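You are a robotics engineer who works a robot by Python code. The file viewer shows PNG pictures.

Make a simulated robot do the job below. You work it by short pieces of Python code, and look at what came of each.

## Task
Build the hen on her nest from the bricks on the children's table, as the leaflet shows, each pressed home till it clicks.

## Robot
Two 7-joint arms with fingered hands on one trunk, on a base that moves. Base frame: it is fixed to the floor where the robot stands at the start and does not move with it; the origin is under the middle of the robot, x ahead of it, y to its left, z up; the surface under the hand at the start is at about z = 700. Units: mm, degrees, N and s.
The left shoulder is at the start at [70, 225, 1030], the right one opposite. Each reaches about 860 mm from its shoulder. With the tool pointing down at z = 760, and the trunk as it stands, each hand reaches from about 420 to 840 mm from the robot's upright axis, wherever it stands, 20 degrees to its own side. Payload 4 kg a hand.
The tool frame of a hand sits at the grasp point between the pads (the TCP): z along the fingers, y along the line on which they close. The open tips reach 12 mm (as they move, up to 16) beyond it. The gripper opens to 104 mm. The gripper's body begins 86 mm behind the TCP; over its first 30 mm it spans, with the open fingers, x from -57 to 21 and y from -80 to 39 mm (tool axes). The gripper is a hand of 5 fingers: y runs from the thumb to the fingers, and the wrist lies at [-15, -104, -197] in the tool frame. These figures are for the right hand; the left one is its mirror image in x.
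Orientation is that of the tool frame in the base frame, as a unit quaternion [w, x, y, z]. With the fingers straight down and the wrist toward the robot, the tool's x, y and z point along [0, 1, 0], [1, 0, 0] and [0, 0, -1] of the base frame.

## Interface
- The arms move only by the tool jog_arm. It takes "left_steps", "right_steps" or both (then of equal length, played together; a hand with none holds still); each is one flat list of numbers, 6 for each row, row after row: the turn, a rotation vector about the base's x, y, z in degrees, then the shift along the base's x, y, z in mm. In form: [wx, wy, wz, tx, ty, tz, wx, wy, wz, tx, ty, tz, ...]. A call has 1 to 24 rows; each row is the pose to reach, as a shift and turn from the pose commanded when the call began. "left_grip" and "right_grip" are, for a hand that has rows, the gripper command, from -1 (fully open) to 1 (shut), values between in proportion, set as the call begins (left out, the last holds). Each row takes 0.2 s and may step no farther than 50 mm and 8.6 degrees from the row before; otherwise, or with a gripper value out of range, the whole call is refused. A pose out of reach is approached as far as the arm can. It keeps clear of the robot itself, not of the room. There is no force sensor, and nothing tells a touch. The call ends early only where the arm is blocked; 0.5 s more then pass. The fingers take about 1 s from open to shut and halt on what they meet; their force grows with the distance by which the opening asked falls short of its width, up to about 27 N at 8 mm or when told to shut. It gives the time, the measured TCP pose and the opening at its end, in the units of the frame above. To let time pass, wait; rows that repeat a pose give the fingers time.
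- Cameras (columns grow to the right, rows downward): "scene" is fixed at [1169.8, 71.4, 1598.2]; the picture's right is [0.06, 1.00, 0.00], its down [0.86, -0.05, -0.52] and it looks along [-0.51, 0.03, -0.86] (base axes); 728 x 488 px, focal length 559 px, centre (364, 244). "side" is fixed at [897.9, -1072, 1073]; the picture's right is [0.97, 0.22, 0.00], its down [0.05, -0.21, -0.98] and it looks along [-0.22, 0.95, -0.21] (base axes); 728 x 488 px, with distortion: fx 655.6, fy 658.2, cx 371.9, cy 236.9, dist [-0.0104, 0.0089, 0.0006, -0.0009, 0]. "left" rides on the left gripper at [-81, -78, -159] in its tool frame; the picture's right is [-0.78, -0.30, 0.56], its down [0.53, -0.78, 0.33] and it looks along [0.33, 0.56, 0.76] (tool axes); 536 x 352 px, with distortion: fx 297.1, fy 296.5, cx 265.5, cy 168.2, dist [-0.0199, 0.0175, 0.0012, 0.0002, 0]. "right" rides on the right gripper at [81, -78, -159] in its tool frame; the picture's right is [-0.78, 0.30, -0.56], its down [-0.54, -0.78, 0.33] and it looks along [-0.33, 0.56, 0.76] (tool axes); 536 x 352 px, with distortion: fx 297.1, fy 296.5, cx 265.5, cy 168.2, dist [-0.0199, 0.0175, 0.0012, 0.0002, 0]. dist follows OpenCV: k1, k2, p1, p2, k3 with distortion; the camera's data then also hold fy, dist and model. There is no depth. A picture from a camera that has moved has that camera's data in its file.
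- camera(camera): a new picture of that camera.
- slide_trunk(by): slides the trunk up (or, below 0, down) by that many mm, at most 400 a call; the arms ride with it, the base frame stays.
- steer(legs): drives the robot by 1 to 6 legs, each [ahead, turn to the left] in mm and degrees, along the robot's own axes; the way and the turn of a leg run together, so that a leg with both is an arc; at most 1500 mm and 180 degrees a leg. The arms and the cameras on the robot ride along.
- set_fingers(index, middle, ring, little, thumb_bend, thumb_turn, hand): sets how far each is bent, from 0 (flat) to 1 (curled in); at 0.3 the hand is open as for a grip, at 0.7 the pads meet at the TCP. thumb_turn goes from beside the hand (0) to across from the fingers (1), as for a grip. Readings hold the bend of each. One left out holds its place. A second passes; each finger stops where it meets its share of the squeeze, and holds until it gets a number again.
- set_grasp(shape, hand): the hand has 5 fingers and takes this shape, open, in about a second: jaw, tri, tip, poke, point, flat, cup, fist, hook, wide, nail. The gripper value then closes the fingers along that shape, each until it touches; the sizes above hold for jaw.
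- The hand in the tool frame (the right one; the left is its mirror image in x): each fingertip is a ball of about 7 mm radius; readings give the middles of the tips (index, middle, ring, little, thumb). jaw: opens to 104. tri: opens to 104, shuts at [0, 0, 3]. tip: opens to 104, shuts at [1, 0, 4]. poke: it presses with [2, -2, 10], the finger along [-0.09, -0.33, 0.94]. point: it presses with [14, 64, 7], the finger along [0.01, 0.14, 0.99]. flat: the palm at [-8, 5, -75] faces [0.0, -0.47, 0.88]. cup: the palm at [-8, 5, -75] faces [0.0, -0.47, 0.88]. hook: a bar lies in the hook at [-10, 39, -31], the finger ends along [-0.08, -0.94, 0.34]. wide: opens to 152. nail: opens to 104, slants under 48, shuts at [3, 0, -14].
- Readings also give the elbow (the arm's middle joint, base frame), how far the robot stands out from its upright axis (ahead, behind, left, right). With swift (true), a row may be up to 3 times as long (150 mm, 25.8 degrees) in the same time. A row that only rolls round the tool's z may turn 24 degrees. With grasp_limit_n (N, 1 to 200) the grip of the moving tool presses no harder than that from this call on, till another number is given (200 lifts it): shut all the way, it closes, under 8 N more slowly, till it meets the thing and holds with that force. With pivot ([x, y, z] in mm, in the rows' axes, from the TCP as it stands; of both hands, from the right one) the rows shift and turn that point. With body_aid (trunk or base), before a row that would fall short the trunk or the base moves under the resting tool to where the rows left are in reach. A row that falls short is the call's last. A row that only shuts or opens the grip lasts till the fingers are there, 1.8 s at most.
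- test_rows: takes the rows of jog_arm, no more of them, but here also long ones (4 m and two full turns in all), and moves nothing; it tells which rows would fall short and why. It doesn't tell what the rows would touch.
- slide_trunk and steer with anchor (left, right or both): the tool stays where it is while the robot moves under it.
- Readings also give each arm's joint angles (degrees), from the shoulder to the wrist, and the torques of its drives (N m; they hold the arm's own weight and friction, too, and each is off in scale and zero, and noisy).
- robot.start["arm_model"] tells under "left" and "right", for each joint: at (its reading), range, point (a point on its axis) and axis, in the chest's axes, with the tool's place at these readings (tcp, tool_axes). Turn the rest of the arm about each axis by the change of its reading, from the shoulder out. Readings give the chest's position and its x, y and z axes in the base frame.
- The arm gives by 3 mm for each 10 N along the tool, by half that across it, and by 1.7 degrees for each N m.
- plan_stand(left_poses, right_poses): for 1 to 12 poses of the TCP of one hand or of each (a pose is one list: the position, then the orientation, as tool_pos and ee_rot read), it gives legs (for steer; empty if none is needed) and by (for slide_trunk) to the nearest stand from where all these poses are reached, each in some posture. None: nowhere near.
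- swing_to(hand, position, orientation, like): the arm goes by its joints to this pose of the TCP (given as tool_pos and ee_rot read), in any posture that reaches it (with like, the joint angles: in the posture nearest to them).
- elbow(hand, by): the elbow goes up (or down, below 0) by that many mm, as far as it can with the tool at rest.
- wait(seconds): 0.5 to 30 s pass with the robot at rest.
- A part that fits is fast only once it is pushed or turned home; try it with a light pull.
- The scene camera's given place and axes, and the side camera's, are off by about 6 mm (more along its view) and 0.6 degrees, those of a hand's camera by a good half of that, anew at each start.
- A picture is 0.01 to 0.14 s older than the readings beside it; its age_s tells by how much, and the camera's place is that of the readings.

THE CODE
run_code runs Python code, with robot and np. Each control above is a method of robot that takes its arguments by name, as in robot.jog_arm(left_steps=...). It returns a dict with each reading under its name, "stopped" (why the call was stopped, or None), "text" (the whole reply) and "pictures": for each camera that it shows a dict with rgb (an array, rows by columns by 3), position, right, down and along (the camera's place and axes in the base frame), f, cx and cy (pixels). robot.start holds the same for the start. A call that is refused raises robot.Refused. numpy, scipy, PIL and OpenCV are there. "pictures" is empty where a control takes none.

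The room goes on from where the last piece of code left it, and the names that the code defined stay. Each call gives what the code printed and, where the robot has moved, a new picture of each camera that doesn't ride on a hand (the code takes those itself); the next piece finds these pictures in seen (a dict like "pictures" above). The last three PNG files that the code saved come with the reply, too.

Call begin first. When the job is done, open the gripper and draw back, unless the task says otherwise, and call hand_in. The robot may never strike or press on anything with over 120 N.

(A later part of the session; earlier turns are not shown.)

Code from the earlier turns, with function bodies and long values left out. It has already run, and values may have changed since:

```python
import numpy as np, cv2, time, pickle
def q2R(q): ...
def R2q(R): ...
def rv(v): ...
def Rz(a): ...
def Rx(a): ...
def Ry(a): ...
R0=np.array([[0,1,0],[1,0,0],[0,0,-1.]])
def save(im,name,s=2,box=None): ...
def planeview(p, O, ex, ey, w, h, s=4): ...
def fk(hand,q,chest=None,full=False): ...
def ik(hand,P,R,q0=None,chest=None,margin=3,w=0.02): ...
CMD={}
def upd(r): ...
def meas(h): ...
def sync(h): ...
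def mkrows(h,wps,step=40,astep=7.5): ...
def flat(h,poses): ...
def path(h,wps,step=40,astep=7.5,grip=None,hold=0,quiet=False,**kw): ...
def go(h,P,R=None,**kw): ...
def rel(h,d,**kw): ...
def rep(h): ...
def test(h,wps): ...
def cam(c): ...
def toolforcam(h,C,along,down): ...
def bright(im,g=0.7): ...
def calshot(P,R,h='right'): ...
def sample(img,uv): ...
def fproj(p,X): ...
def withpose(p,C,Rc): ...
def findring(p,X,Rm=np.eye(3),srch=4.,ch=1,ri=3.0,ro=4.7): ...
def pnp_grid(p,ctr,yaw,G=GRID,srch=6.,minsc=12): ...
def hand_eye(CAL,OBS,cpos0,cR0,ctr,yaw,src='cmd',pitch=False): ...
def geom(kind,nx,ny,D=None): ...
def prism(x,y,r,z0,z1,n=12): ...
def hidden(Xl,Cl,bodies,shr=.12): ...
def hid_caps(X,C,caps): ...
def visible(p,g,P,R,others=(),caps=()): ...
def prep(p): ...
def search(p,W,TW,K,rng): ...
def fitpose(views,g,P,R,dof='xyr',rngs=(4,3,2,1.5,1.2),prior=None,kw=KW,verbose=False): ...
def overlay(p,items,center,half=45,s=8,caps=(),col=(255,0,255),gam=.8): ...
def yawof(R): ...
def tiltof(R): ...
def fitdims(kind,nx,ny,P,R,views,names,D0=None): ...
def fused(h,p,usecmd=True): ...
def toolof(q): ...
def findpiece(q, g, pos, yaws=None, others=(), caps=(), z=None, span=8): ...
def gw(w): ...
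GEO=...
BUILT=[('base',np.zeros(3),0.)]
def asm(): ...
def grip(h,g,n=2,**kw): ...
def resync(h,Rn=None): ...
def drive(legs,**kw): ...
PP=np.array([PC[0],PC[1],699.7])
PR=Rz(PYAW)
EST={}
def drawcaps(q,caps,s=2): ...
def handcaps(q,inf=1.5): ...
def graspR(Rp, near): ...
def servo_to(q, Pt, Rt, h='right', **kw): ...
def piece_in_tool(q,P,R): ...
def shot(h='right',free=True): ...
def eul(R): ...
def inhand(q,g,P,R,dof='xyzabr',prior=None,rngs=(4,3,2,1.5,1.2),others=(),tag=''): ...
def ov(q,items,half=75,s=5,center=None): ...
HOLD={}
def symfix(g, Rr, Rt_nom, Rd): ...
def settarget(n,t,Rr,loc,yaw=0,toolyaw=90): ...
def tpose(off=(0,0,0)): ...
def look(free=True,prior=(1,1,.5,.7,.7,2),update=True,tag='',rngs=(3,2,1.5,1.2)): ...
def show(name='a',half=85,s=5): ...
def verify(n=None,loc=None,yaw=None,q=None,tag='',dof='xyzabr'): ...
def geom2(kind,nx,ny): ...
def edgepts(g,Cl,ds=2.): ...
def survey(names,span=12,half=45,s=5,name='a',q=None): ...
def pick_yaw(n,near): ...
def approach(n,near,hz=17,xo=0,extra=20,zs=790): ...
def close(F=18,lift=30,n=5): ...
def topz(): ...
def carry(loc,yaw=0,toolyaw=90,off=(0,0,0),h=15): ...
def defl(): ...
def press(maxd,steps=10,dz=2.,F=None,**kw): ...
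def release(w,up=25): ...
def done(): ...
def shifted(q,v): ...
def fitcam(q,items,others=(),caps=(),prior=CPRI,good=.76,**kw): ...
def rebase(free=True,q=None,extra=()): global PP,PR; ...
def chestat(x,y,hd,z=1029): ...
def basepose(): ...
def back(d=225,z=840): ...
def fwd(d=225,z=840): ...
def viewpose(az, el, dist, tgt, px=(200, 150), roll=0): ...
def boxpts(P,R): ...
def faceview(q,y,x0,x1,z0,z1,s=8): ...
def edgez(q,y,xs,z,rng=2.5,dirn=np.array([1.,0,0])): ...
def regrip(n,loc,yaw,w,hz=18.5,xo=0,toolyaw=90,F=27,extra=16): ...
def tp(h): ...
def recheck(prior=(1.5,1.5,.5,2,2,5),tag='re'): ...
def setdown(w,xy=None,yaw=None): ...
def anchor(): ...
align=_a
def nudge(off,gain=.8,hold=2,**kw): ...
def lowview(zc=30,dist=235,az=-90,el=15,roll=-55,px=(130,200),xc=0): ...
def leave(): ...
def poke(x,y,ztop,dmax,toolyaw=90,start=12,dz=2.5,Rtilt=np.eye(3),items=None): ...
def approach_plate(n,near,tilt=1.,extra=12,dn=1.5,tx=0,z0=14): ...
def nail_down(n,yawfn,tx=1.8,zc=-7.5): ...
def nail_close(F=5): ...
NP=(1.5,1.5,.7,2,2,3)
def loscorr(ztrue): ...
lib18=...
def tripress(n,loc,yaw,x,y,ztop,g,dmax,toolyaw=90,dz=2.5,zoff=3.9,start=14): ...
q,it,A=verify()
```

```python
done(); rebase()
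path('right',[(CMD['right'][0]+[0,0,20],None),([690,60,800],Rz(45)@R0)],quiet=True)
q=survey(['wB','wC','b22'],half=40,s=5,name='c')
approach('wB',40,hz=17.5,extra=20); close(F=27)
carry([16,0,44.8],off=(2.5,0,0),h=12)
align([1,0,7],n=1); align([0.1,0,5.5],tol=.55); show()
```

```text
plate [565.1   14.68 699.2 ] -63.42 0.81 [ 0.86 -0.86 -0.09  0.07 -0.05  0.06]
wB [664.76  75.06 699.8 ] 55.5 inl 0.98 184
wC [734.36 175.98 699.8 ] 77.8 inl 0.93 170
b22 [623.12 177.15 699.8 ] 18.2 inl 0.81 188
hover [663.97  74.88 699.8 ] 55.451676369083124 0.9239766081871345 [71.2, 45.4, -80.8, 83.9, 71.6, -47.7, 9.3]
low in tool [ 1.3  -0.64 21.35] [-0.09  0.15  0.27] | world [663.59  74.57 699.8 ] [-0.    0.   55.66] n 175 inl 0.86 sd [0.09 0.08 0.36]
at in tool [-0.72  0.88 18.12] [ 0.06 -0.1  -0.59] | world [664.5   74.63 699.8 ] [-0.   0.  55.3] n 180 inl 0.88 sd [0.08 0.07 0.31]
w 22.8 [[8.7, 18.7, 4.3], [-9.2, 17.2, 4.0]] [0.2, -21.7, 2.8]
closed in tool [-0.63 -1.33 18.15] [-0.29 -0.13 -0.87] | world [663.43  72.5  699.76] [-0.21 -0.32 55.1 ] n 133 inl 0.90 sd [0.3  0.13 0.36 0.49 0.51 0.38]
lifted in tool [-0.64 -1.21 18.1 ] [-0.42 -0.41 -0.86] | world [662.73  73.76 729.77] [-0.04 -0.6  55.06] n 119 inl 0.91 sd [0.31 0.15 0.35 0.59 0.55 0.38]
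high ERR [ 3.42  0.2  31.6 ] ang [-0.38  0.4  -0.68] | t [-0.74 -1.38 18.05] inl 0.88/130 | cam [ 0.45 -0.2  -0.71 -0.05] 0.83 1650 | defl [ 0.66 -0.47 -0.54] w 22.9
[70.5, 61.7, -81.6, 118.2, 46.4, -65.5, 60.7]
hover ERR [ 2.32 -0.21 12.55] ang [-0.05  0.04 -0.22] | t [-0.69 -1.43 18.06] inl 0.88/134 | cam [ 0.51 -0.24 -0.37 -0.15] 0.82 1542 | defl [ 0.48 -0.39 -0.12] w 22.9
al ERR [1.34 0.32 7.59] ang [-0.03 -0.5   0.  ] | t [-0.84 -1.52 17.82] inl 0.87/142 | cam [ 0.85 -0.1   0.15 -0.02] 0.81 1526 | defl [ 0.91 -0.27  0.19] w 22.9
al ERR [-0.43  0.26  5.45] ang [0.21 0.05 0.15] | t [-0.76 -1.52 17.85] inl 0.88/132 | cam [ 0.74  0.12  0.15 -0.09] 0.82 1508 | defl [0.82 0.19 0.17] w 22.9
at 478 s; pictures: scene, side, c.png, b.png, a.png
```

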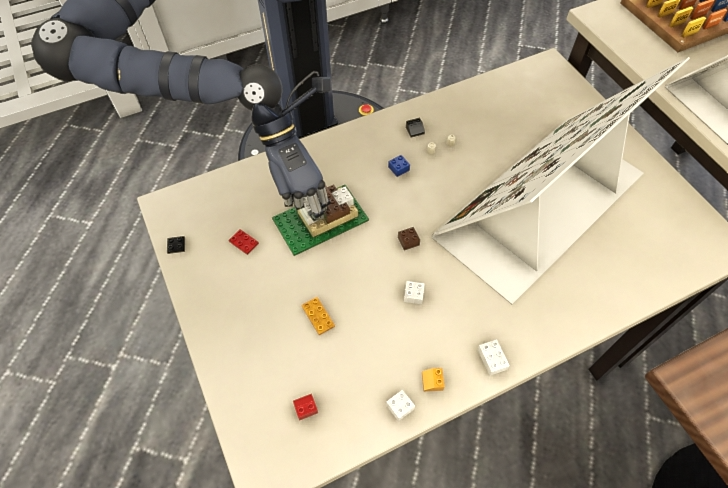

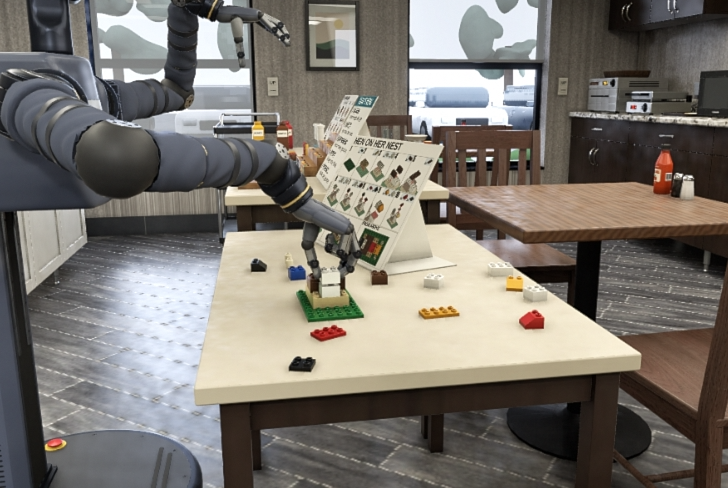

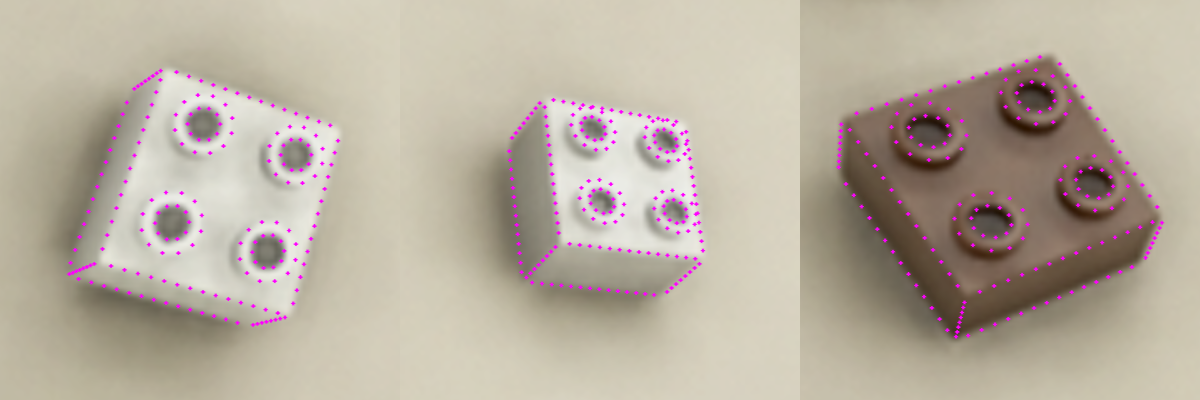

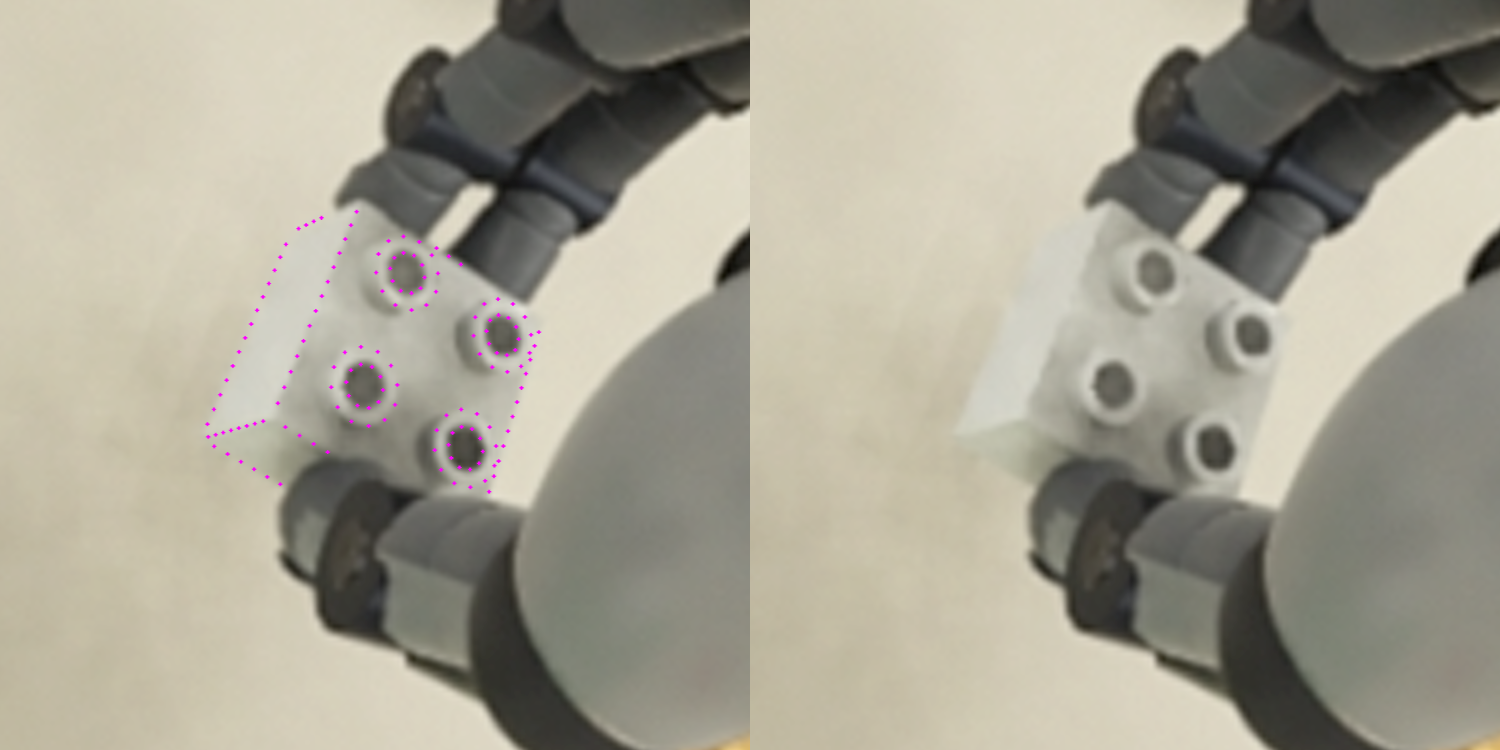

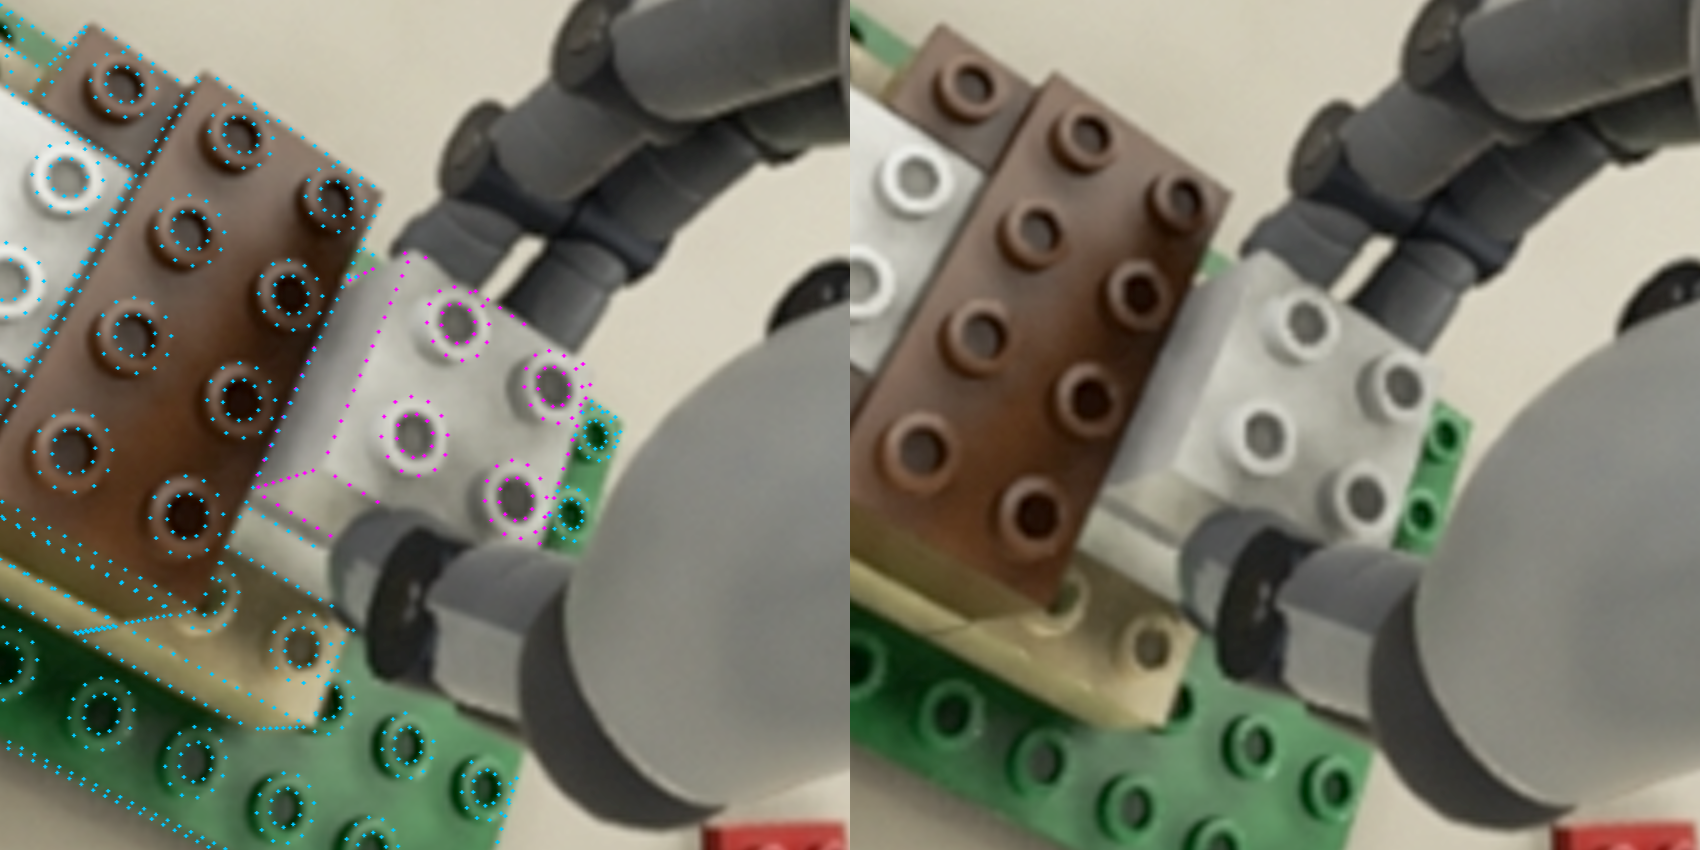

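```python
lib19=r'''
def seat(maxd,dz=2.,tries=3,**kw):
    for tr in range(tries):
        ok=True
        for k in range(16):
            rel('right',[0,0,-dz],quiet=True); look(free=False,tag='pr',**kw); e=HOLD['e']
            if e[2]>3.0 and np.abs(e[:2]).max()>1.0 and defl()>1: ok=False; break
            if np.abs(HOLD['er'][:2]).max()>4 or np.abs(e[:2]).max()>2.5: return False
            if defl()>maxd: break
        if ok: return HOLD['e'][2]<1.
        print('on the stud tops, again'); e=HOLD['e']; rel('right',PR@[-.7*e[0],-.7*e[1],defl()+.8],quiet=True,hold=1); look(free=False,tag='re',**kw)
    return False
'''
open('lib19.py','w').write(lib19); exec(lib19)
if seat(13): release(50)
else: show()
```

```text
pr ERR [-0.26 -0.13  3.93] ang [ 0.25  0.25 -0.01] | t [-0.61 -1.4  17.91] inl 0.87/128 | cam [ 0.99 -0.36 -1.01 -0.06] 0.83 1503 | defl [ 0.51 -0.33  0.71] w 22.9
pr ERR [-0.2   0.03  3.43] ang [ 0.33  0.07 -0.07] | t [-0.75 -1.35 17.85] inl 0.90/126 | cam [ 0.69 -0.63 -0.9  -0.07] 0.8 1503 | defl [ 0.54 -0.23  2.15] w 22.9
pr ERR [-0.15  0.15  3.12] ang [ 0.47 -0.12  0.08] | t [-0.87 -1.34 17.78] inl 0.86/124 | cam [ 0.61 -0.56 -0.96 -0.15] 0.82 1498 | defl [ 0.6  -0.13  3.77] w 22.9
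pr ERR [-0.08  0.24  2.71] ang [ 0.52 -0.25  0.17] | t [-1.01 -1.3  17.71] inl 0.84/127 | cam [ 0.42  0.   -0.38 -0.06] 0.81 1520 | defl [ 0.58 -0.06  5.29] w 22.9
pr ERR [-0.13  0.21  0.17] ang [ 0.49 -0.33  0.19] | t [-1.02 -1.38 17.75] inl 0.81/119 | cam [ 0.92  0.13  0.19 -0.06] 0.8 1488 | defl [0.62 0.04 4.8 ] w 22.9
pr ERR [ 0.17  0.36 -0.13] ang [ 0.59 -0.18  0.01] | t [-1.23 -1.27 17.72] inl 0.85/118 | cam [ 1.09  0.04  0.27 -0.12] 0.81 1480 | defl [ 0.68 -0.04  6.47] w 22.9
pr ERR [ 0.38  0.39 -0.34] ang [ 0.57 -0.42 -0.14] | t [-1.48 -1.3  17.72] inl 0.88/117 | cam [ 0.73  0.13 -0.3  -0.1 ] 0.82 1484 | defl [ 0.67 -0.01  8.27] w 22.9
pr ERR [ 0.31  0.67 -0.56] ang [ 0.83 -0.12  0.25] | t [-1.5  -1.16 17.7 ] inl 0.79/113 | cam [ 0.64 -0.43 -1.03 -0.11] 0.82 1486 | defl [ 0.74  0.11 10.03] w 22.8
pr ERR [ 0.43  0.78 -0.7 ] ang [ 1.   -0.22  0.26] | t [-1.75 -1.22 17.65] inl 0.85/117 | cam [ 0.8  -0.28 -0.71 -0.18] 0.81 1478 | defl [ 0.79  0.31 11.84] w 22.7
pr ERR [ 0.51  0.98 -0.99] ang [ 1.1  -0.09  0.38] | t [-1.85 -1.32 17.66] inl 0.82/114 | cam [ 0.88 -0.34 -0.71 -0.14] 0.82 1466 | defl [ 1.01  0.43 13.57] w 22.8
 wB 6dof [-0.   -0.24  0.73] [ 0.05 -0.9  -0.15] inl 0.91 | z only 0.12 inl 0.95 | cam [ 0.9  -0.55 -0.16 -0.25] 0.82
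at 487 s; pictures: scene, side, a.png
```

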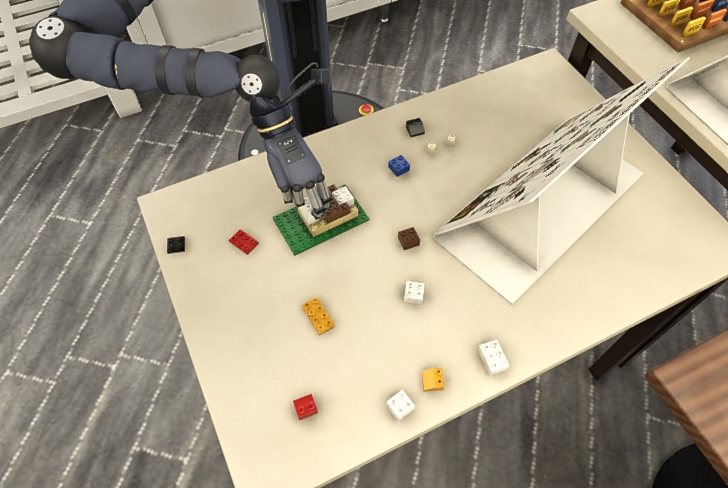

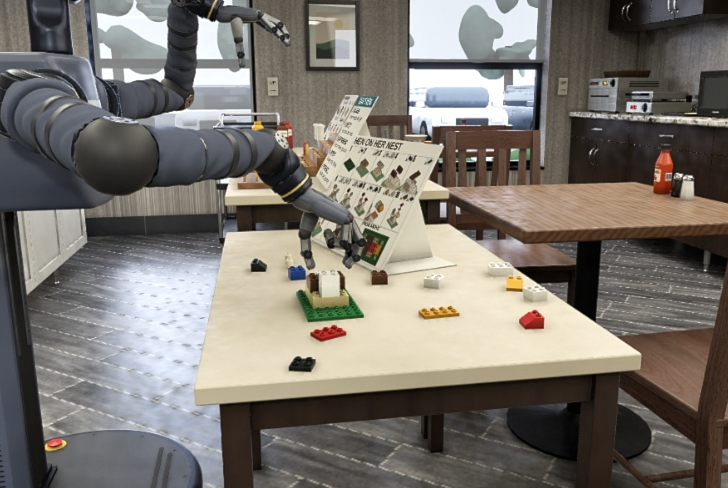

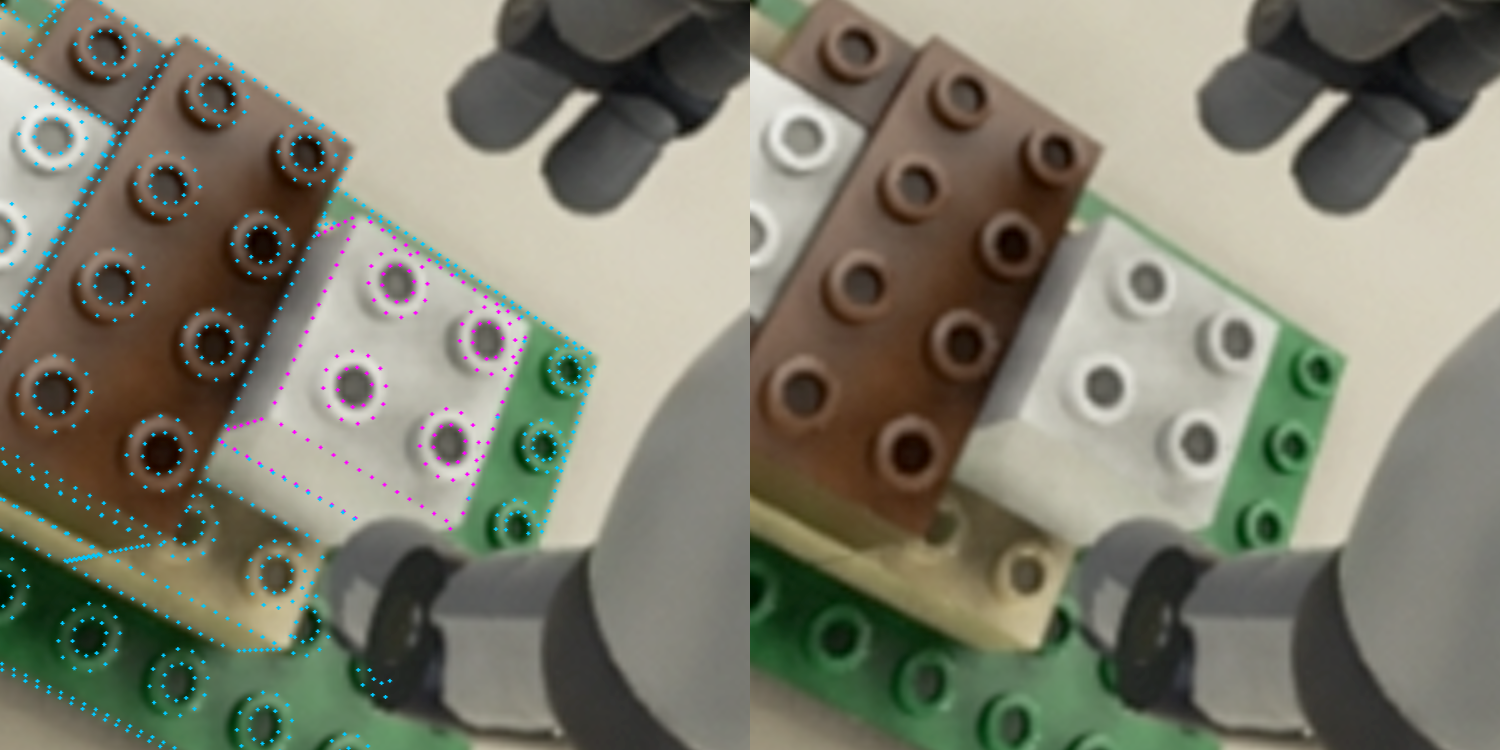

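```python
done(); rebase()
fwd(245,z=860); drive([[0,10]])
go('right',[850,130,820],Rz(70)@R0)
q=survey(['w23','oslope','wD','wC'],half=40,s=5); save(q,'b',2)
y=pick_yaw('w23',110); P=EST['w23'][0]; print(y,test('right',[([P[0],P[1],790],Rz(y)@R0),([P[0],P[1],717],Rz(y)@R0)]))
qq,e=ik('right',np.array([P[0],P[1],790]),Rz(y)@R0); print(qq,e,np.array(fk('right',qq,full=True)[2])[[1,3,5]])
```

```text
plate [564.1   15.25 699.2 ] -63.16 0.83 [ 0.94 -0.61 -0.22  0.13 -0.06 -0.26]
stopped None [223.0, 105.1, 24.0] [223.1, 101.5, 1051.3] 24.22487147637996 [561.0, 270.0, 598.0, 619.0]
stopped None [225.1, 99.7, 34.1] [224.1, 103.1, 1051.1] 34.08417439960425 [562.0, 270.0, 598.0, 618.0]
right t=493.3 pos [848.1 129.3 820.8] err [-1.9 -0.7  0.8] rot err [-0.11  0.02 -0.04] w 49.9 q [71.4, 73.6, -73.6, 103.9, 89.3, -53.1, -7.8]
w23 [858.53 292.49 699.8 ] 15.2 inl 0.90 223
oslope [890.32 189.57 699.8 ] -88.9 inl 0.84 135
wD [928.61 134.34 699.8 ] 33.6 inl 0.95 152
wC [734.18 175.07 699.8 ] 77.7 inl 0.90 189
105.22149802770909 every row is in reach
right fingertips at the last pose, as now bent (base frame): [[842.0, 321.0, 712.0], [859.0, 326.0, 712.0], [885.0, 292.0, 771.0], [896.0, 293.0, 778.0], [867.0, 261.0, 713.0]]
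[ 72.78  39.61 -70.69  68.49 102.2  -67.03 -49.91] 0.02163545615034079 [[ 408.42  -45.55 1051.  ]
 [ 730.51  -64.14  978.57]
 [ 900.38  195.72  987.22]]
at 493 s; pictures: scene, side, a.png, b.png
```

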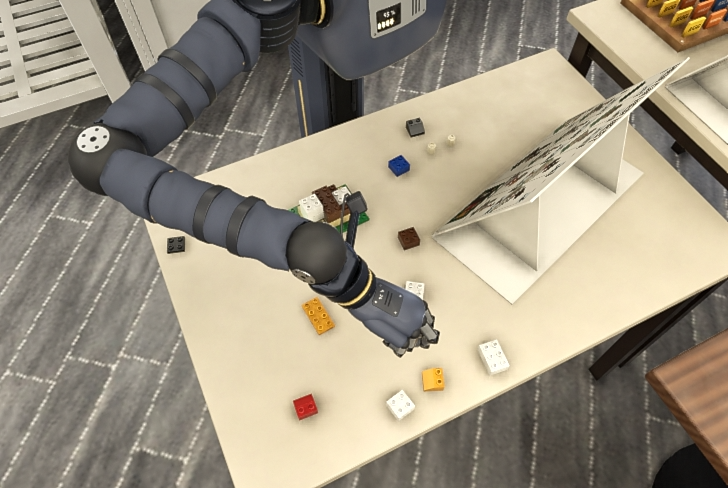

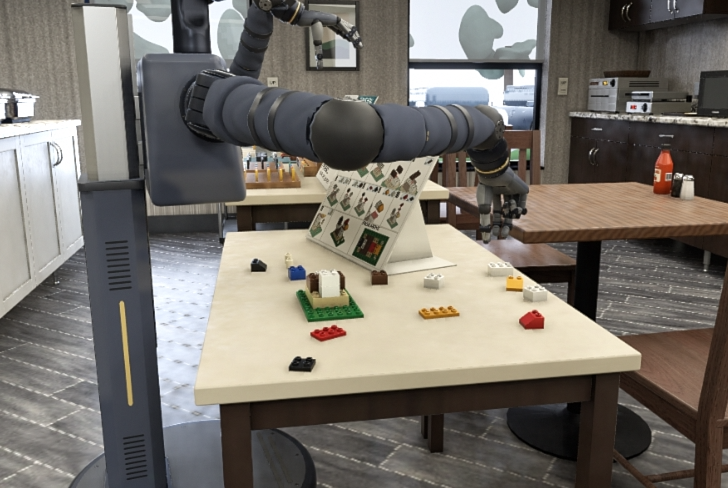

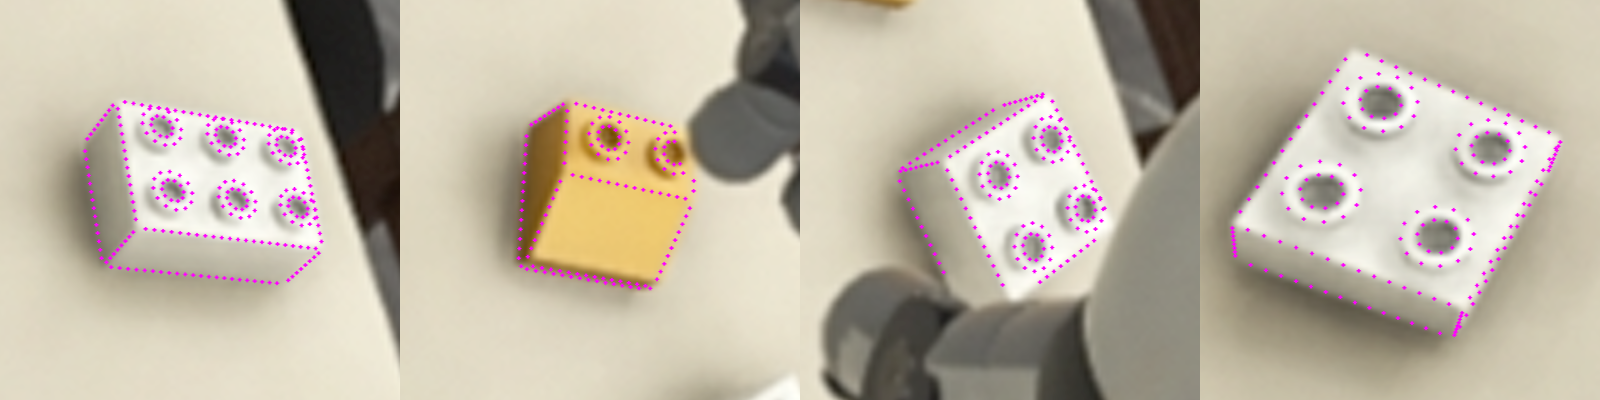

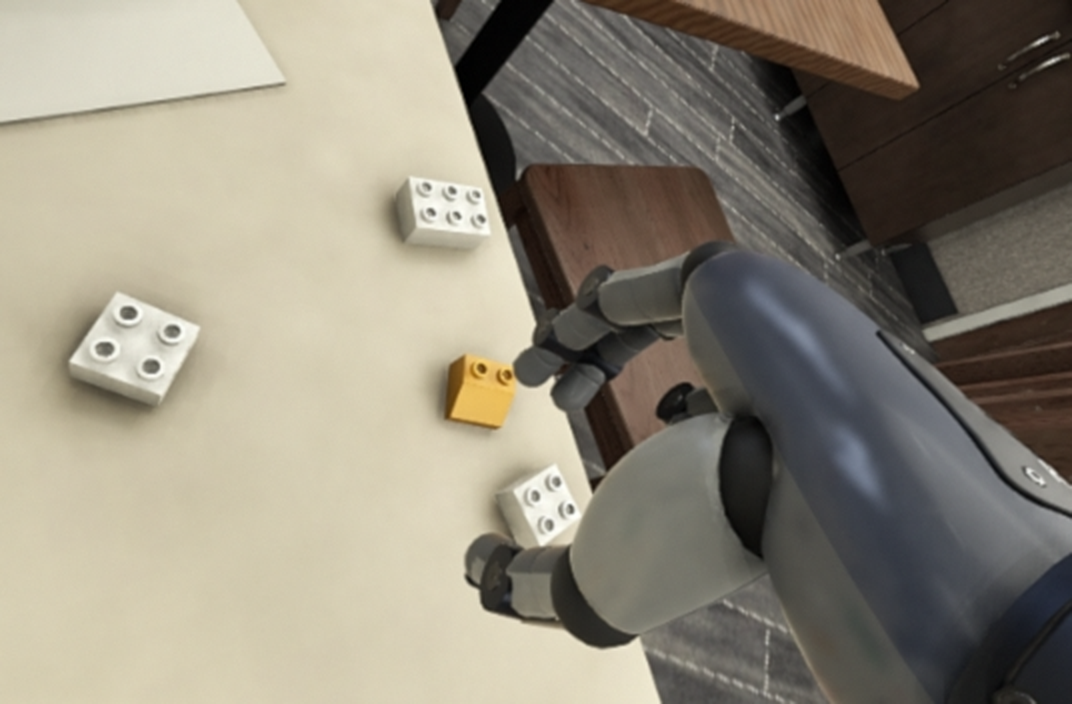

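```python
approach('w23',105,hz=18.3,extra=20,tx=7.5); close(F=27)
path('right',[(CMD['right'][0]*[1,1,0]+[0,0,850],None),([830,80,850],Rz(60)@R0)],quiet=True)
drive([[0,-10]]); back(245,z=850)
carry([-56,0,44.8],off=(-2.5,0,0),h=12)
align([-1,0,7],n=1); align([-0.1,0,5.5],tol=.55); show()
```

```text
hover [859.39 292.57 699.8 ] 15.191140965810584 0.8636363636363636 [70.1, 37.7, -73.0, 63.3, 103.7, -63.5, -55.3]
low in tool [ 6.63 -0.36 23.23] [ -0.06  -0.02 -89.99] | world [859.32 292.41 699.8 ] [-0.    0.   15.26] n 245 inl 0.81 sd [0.06 0.06 0.22]
at in tool [ 8.61 -0.1  18.19] [  0.01  -0.04 -90.03] | world [859.24 293.08 699.8 ] [-0.    0.   15.24] n 240 inl 0.82 sd [0.07 0.07 0.2 ]
w 22.1 [[9.9, 19.4, 3.7], [-7.2, 18.6, 4.3]] [0.3, -21.0, 3.3]
closed in tool [ 9.26 -0.92 17.99] [ -0.26  -0.32 -88.07] | world [858.87 292.56 699.98] [ 0.3  -0.08 17.21] n 211 inl 0.76 sd [0.13 0.25 0.32 0.48 0.38 0.27]
lifted in tool [ 8.95 -0.96 17.9 ] [ -1.19  -0.31 -88.63] | world [859.19 292.01 730.9 ] [ 0.55 -1.09 16.6 ] n 209 inl 0.79 sd [0.16 0.26 0.33 0.5  0.39 0.3 ]
stopped None [224.1, 102.1, 24.0] [223.2, 102.4, 1054.5] 23.93514654268097 [548.0, 270.0, 599.0, 618.0]
stopped None [-4.7, -0.5, 24.0] [-4.7, 2.3, 1055.3] 23.865918896774485 [529.0, 270.0, 598.0, 621.0]
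high ERR [-3.81 -1.85 33.22] ang [ 0.17  0.4  -0.55] | t [ 8.37 -1.01 17.83] inl 0.83/205 | cam [-0.85  0.41  0.12  0.08] 0.84 988 | defl [-1.94  0.69  0.79] w 22.0
[67.3, 50.0, -78.3, 118.0, 41.1, -75.7, 68.4]
hover ERR [-3.18  0.25 12.11] ang [ 0.14 -0.54 -2.84] | t [ 9.13 -0.77 17.89] inl 0.82/208 | cam [-1.53  0.25 -0.2   0.12] 0.81 849 | defl [-1.77  0.5   0.55] w 22.4
al ERR [-0.97 -0.11  7.43] ang [-0.24  0.14  0.34] | t [ 9.1  -0.96 17.76] inl 0.82/211 | cam [-0.51  0.03  0.17  0.19] 0.81 820 | defl [-1.25  0.35  0.59] w 22.4
al ERR [ 0.55 -0.07  5.71] ang [ 0.12 -0.72  1.64] | t [ 8.47 -1.18 17.86] inl 0.78/213 | cam [-0.31 -0.44  0.25  0.09] 0.83 814 | defl [-0.89  0.09  0.69] w 22.3
al ERR [0.03 0.18 5.41] ang [-0.17  0.02  0.52] | t [ 8.49 -1.29 18.04] inl 0.76/206 | cam [-0.35 -0.27 -0.09  0.14] 0.81 805 | defl [-0.45 -0.02  0.47] w 22.1
at 514 s; pictures: scene, side, b.png, a.png
```

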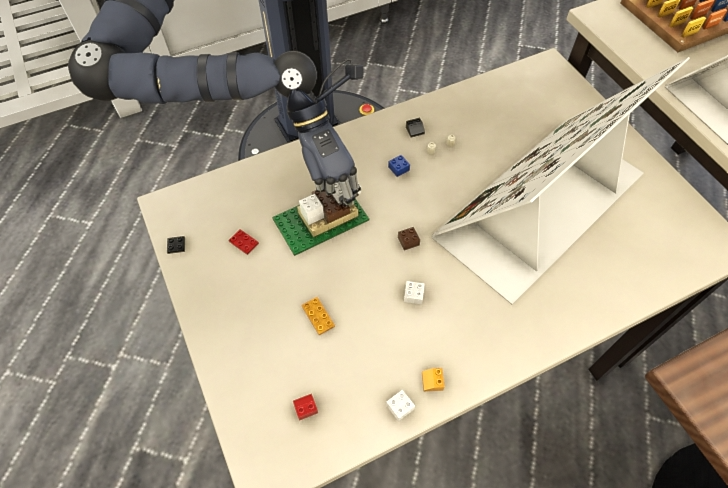

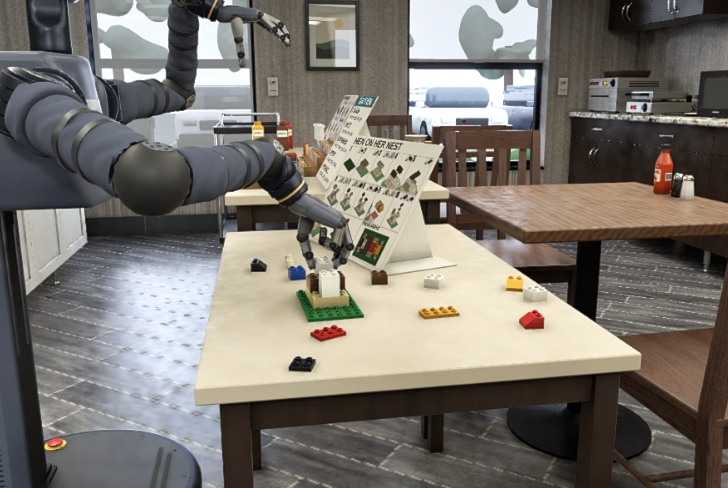

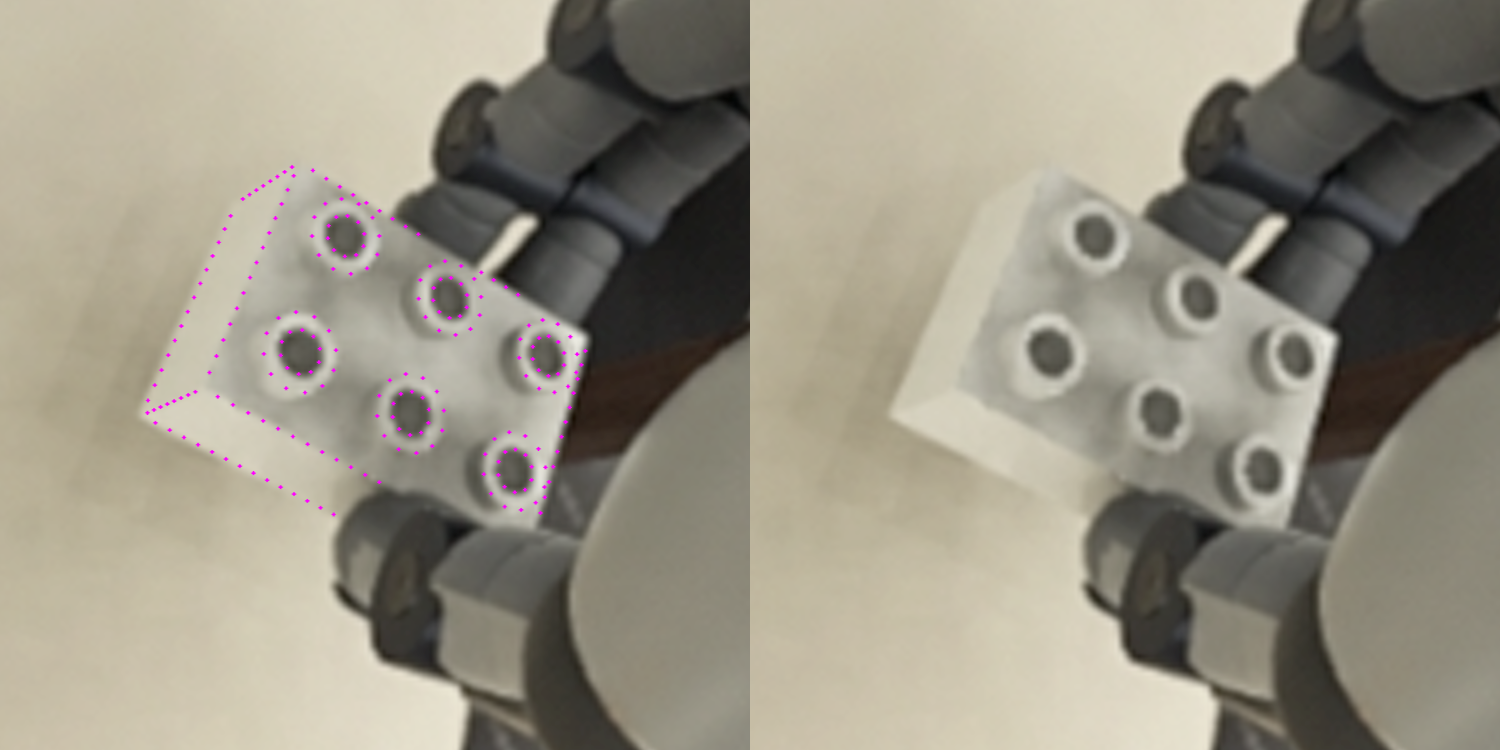

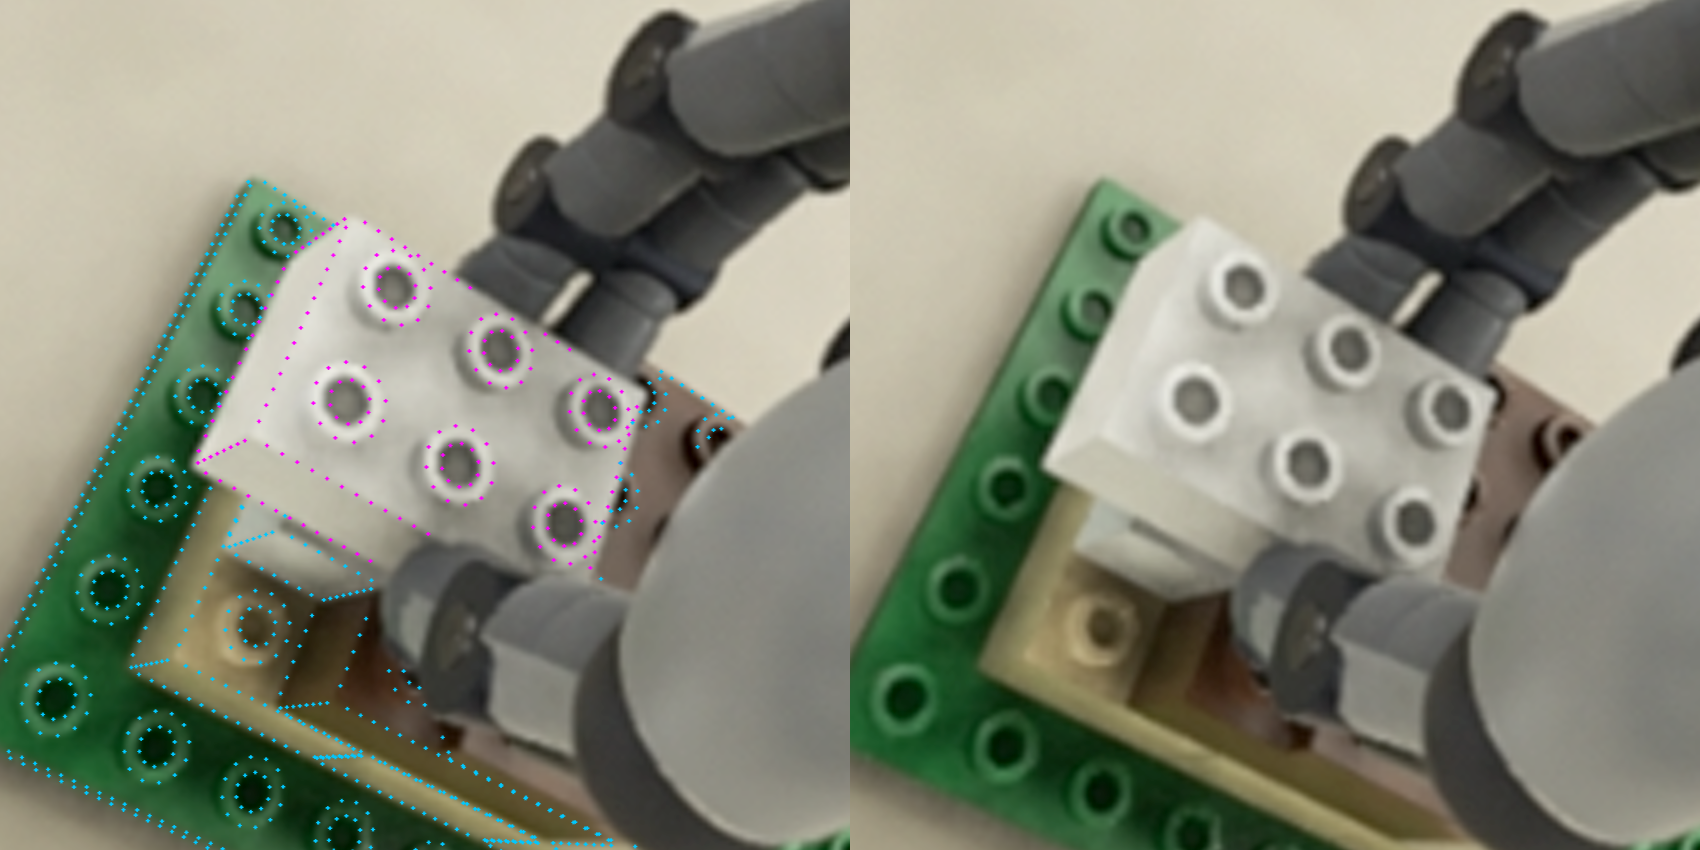

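```python
if seat(11): release(48)
else: show()
```

```text
pr ERR [-1.05  0.09  4.96] ang [-0.13  1.04  1.47] | t [ 9.39 -1.27 18.16] inl 0.62/200 | cam [-0.26  0.27 -0.08  0.15] 0.82 800 | defl [-0.64  0.08  2.11] w 22.2
on the stud tops, again
re ERR [1.11 0.15 5.84] ang [-0.02  0.01  0.2 ] | t [ 8.51 -1.27 17.77] inl 0.85/209 | cam [-1.3   0.8   0.15  0.17] 0.81 821 | defl [-0.27 -0.32 -0.27] w 22.2
pr ERR [0.83 0.21 5.13] ang [-0.09  0.07  0.57] | t [ 8.65 -1.28 18.09] inl 0.72/209 | cam [-1.36  0.75  0.01  0.11] 0.82 820 | defl [-0.3  -0.18  1.34] w 22.2
pr ERR [-0.57  0.15  4.61] ang [-0.26  1.17  1.69] | t [ 9.62 -1.35 18.2 ] inl 0.61/196 | cam [ 0.17  0.37 -0.34  0.15] 0.81 805 | defl [-0.47  0.2   2.89] w 22.6
pr ERR [-1.09  0.25  4.21] ang [-0.06  1.59  2.55] | t [10.07 -1.24 18.11] inl 0.60/189 | cam [-0.44  0.35 -0.14  0.21] 0.83 789 | defl [-0.55  0.26  4.4 ] w 22.8
on the stud tops, again
re ERR [1.36 0.39 5.6 ] ang [0.06 1.1  0.37] | t [ 8.82 -1.13 17.86] inl 0.67/202 | cam [-0.97  0.41 -0.34  0.16] 0.81 821 | defl [-0.13 -0.03  0.38] w 22.7
pr ERR [1.19 0.41 4.91] ang [-0.16  0.95  0.55] | t [ 8.84 -1.17 18.03] inl 0.63/198 | cam [-0.52  0.83  0.03  0.12] 0.83 815 | defl [-0.15  0.13  1.85] w 22.7
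on the stud tops, again
re ERR [ 1.16 -0.64  5.41] ang [-0.21  0.95  0.35] | t [ 8.55 -1.14 18.03] inl 0.68/200 | cam [ 0.03  0.6  -0.61  0.1 ] 0.83 817 | defl [-0.58 -0.68 -0.3 ] w 22.7
at 517 s; pictures: scene, side, a.png
```

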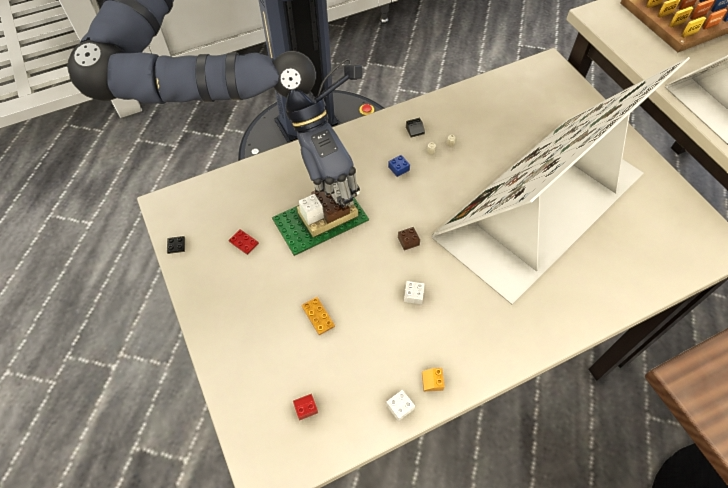

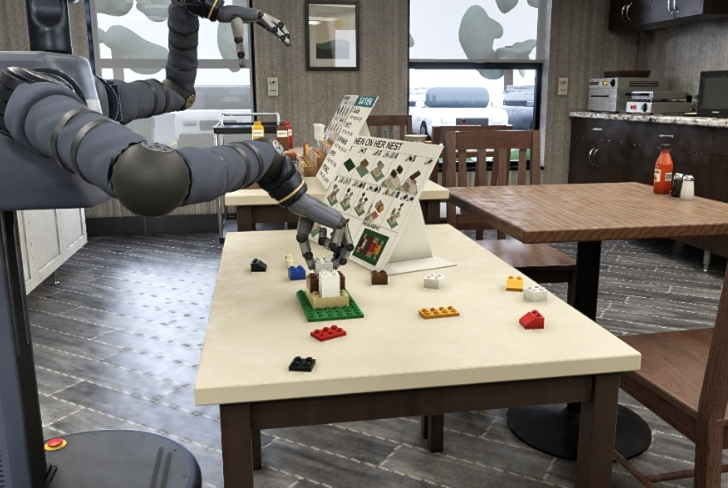

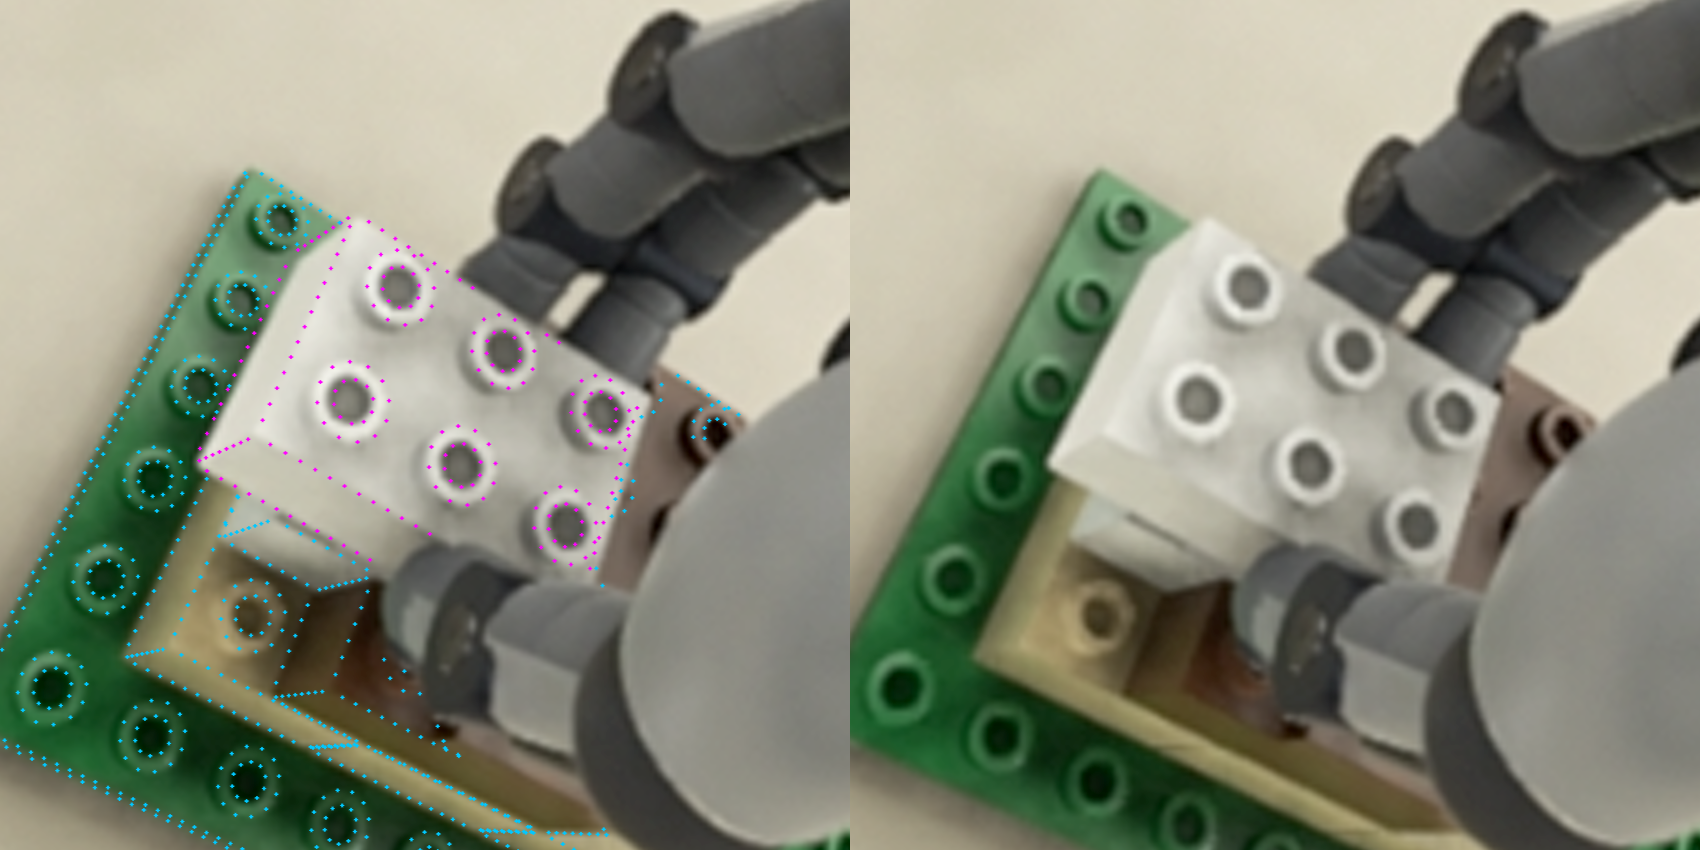

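```python
rel('right',PR@[0,0,2.5],quiet=True,hold=1); HOLD['tz0']=None
for k in range(2): look(prior=(2,2,1,3,3,3),rngs=(4,3,2,1.5,1.2))
align([-2,0,8],n=2,tol=.7,prior=(1,1,.5,1.5,1.5,2))
for k in range(5):
    rel('right',[0,0,-1.3],quiet=True,hold=1); look(free=False,tag='dn',prior=(1,1,.5,1.5,1.5,2))
    if defl()>1.2: break
show()
```

```text
ERR [ 1.74 -0.86  7.58] ang [-0.16 -0.94 -0.65] | t [ 7.72 -1.23 17.33] inl 0.87/211 | cam [-0.85  0.14 -0.54  0.13] 0.81 822 | defl [-0.83 -0.27 -1.03] w 23.0
 ERR [ 1.66 -0.95  7.76] ang [-0.23 -1.03 -0.72] | t [ 7.81 -1.35 17.13] inl 0.88/211 | cam [-0.84  0.22 -0.49  0.12] 0.82 827 | defl [-0.82 -0.09 -0.86] w 23.0
al ERR [-1.75 -0.97  9.02] ang [-0.76  2.04  4.05] | t [ 7.39 -1.94 17.1 ] inl 0.87/213 | cam [-1.56  0.61  0.4   0.09] 0.8 816 | defl [-1.35  0.13  0.24] w 21.7
al ERR [-2.92 -0.15  6.87] ang [ 0.52  0.15 -0.87] | t [ 8.38 -2.09 17.23] inl 0.86/207 | cam [-0.85  0.59 -0.99  0.2 ] 0.82 824 | defl [-1.19  0.21 -0.85] w 21.1
dn ERR [-3.66 -0.76  5.52] ang [ 0.61  0.27 -1.3 ] | t [ 8.64 -2.   17.2 ] inl 0.86/210 | cam [-0.58  1.29 -0.6   0.17] 0.83 793 | defl [-2.05  0.33 -0.94] w 21.1
dn ERR [-4.42  0.42  4.88] ang [ 0.62 -0.34 -5.61] | t [ 9.67 -1.72 17.22] inl 0.86/214 | cam [-0.23  0.96  0.25  0.21] 0.82 787 | defl [-1.2   0.48 -0.29] w 21.2
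dn ERR [-4.38  0.5   4.74] ang [ 0.58 -0.83 -6.03] | t [ 9.52 -1.72 17.16] inl 0.88/215 | cam [-0.2   0.97  0.23  0.21] 0.8 789 | defl [-1.17  0.62  0.82] w 21.2
dn ERR [-3.88  0.51  4.62] ang [ 0.16 -0.86 -6.95] | t [ 8.89 -1.59 17.09] inl 0.82/216 | cam [-0.1   0.79  0.22  0.1 ] 0.81 790 | defl [-1.3   0.68  1.92] w 21.6
at 522 s; pictures: scene, side, a.png
```

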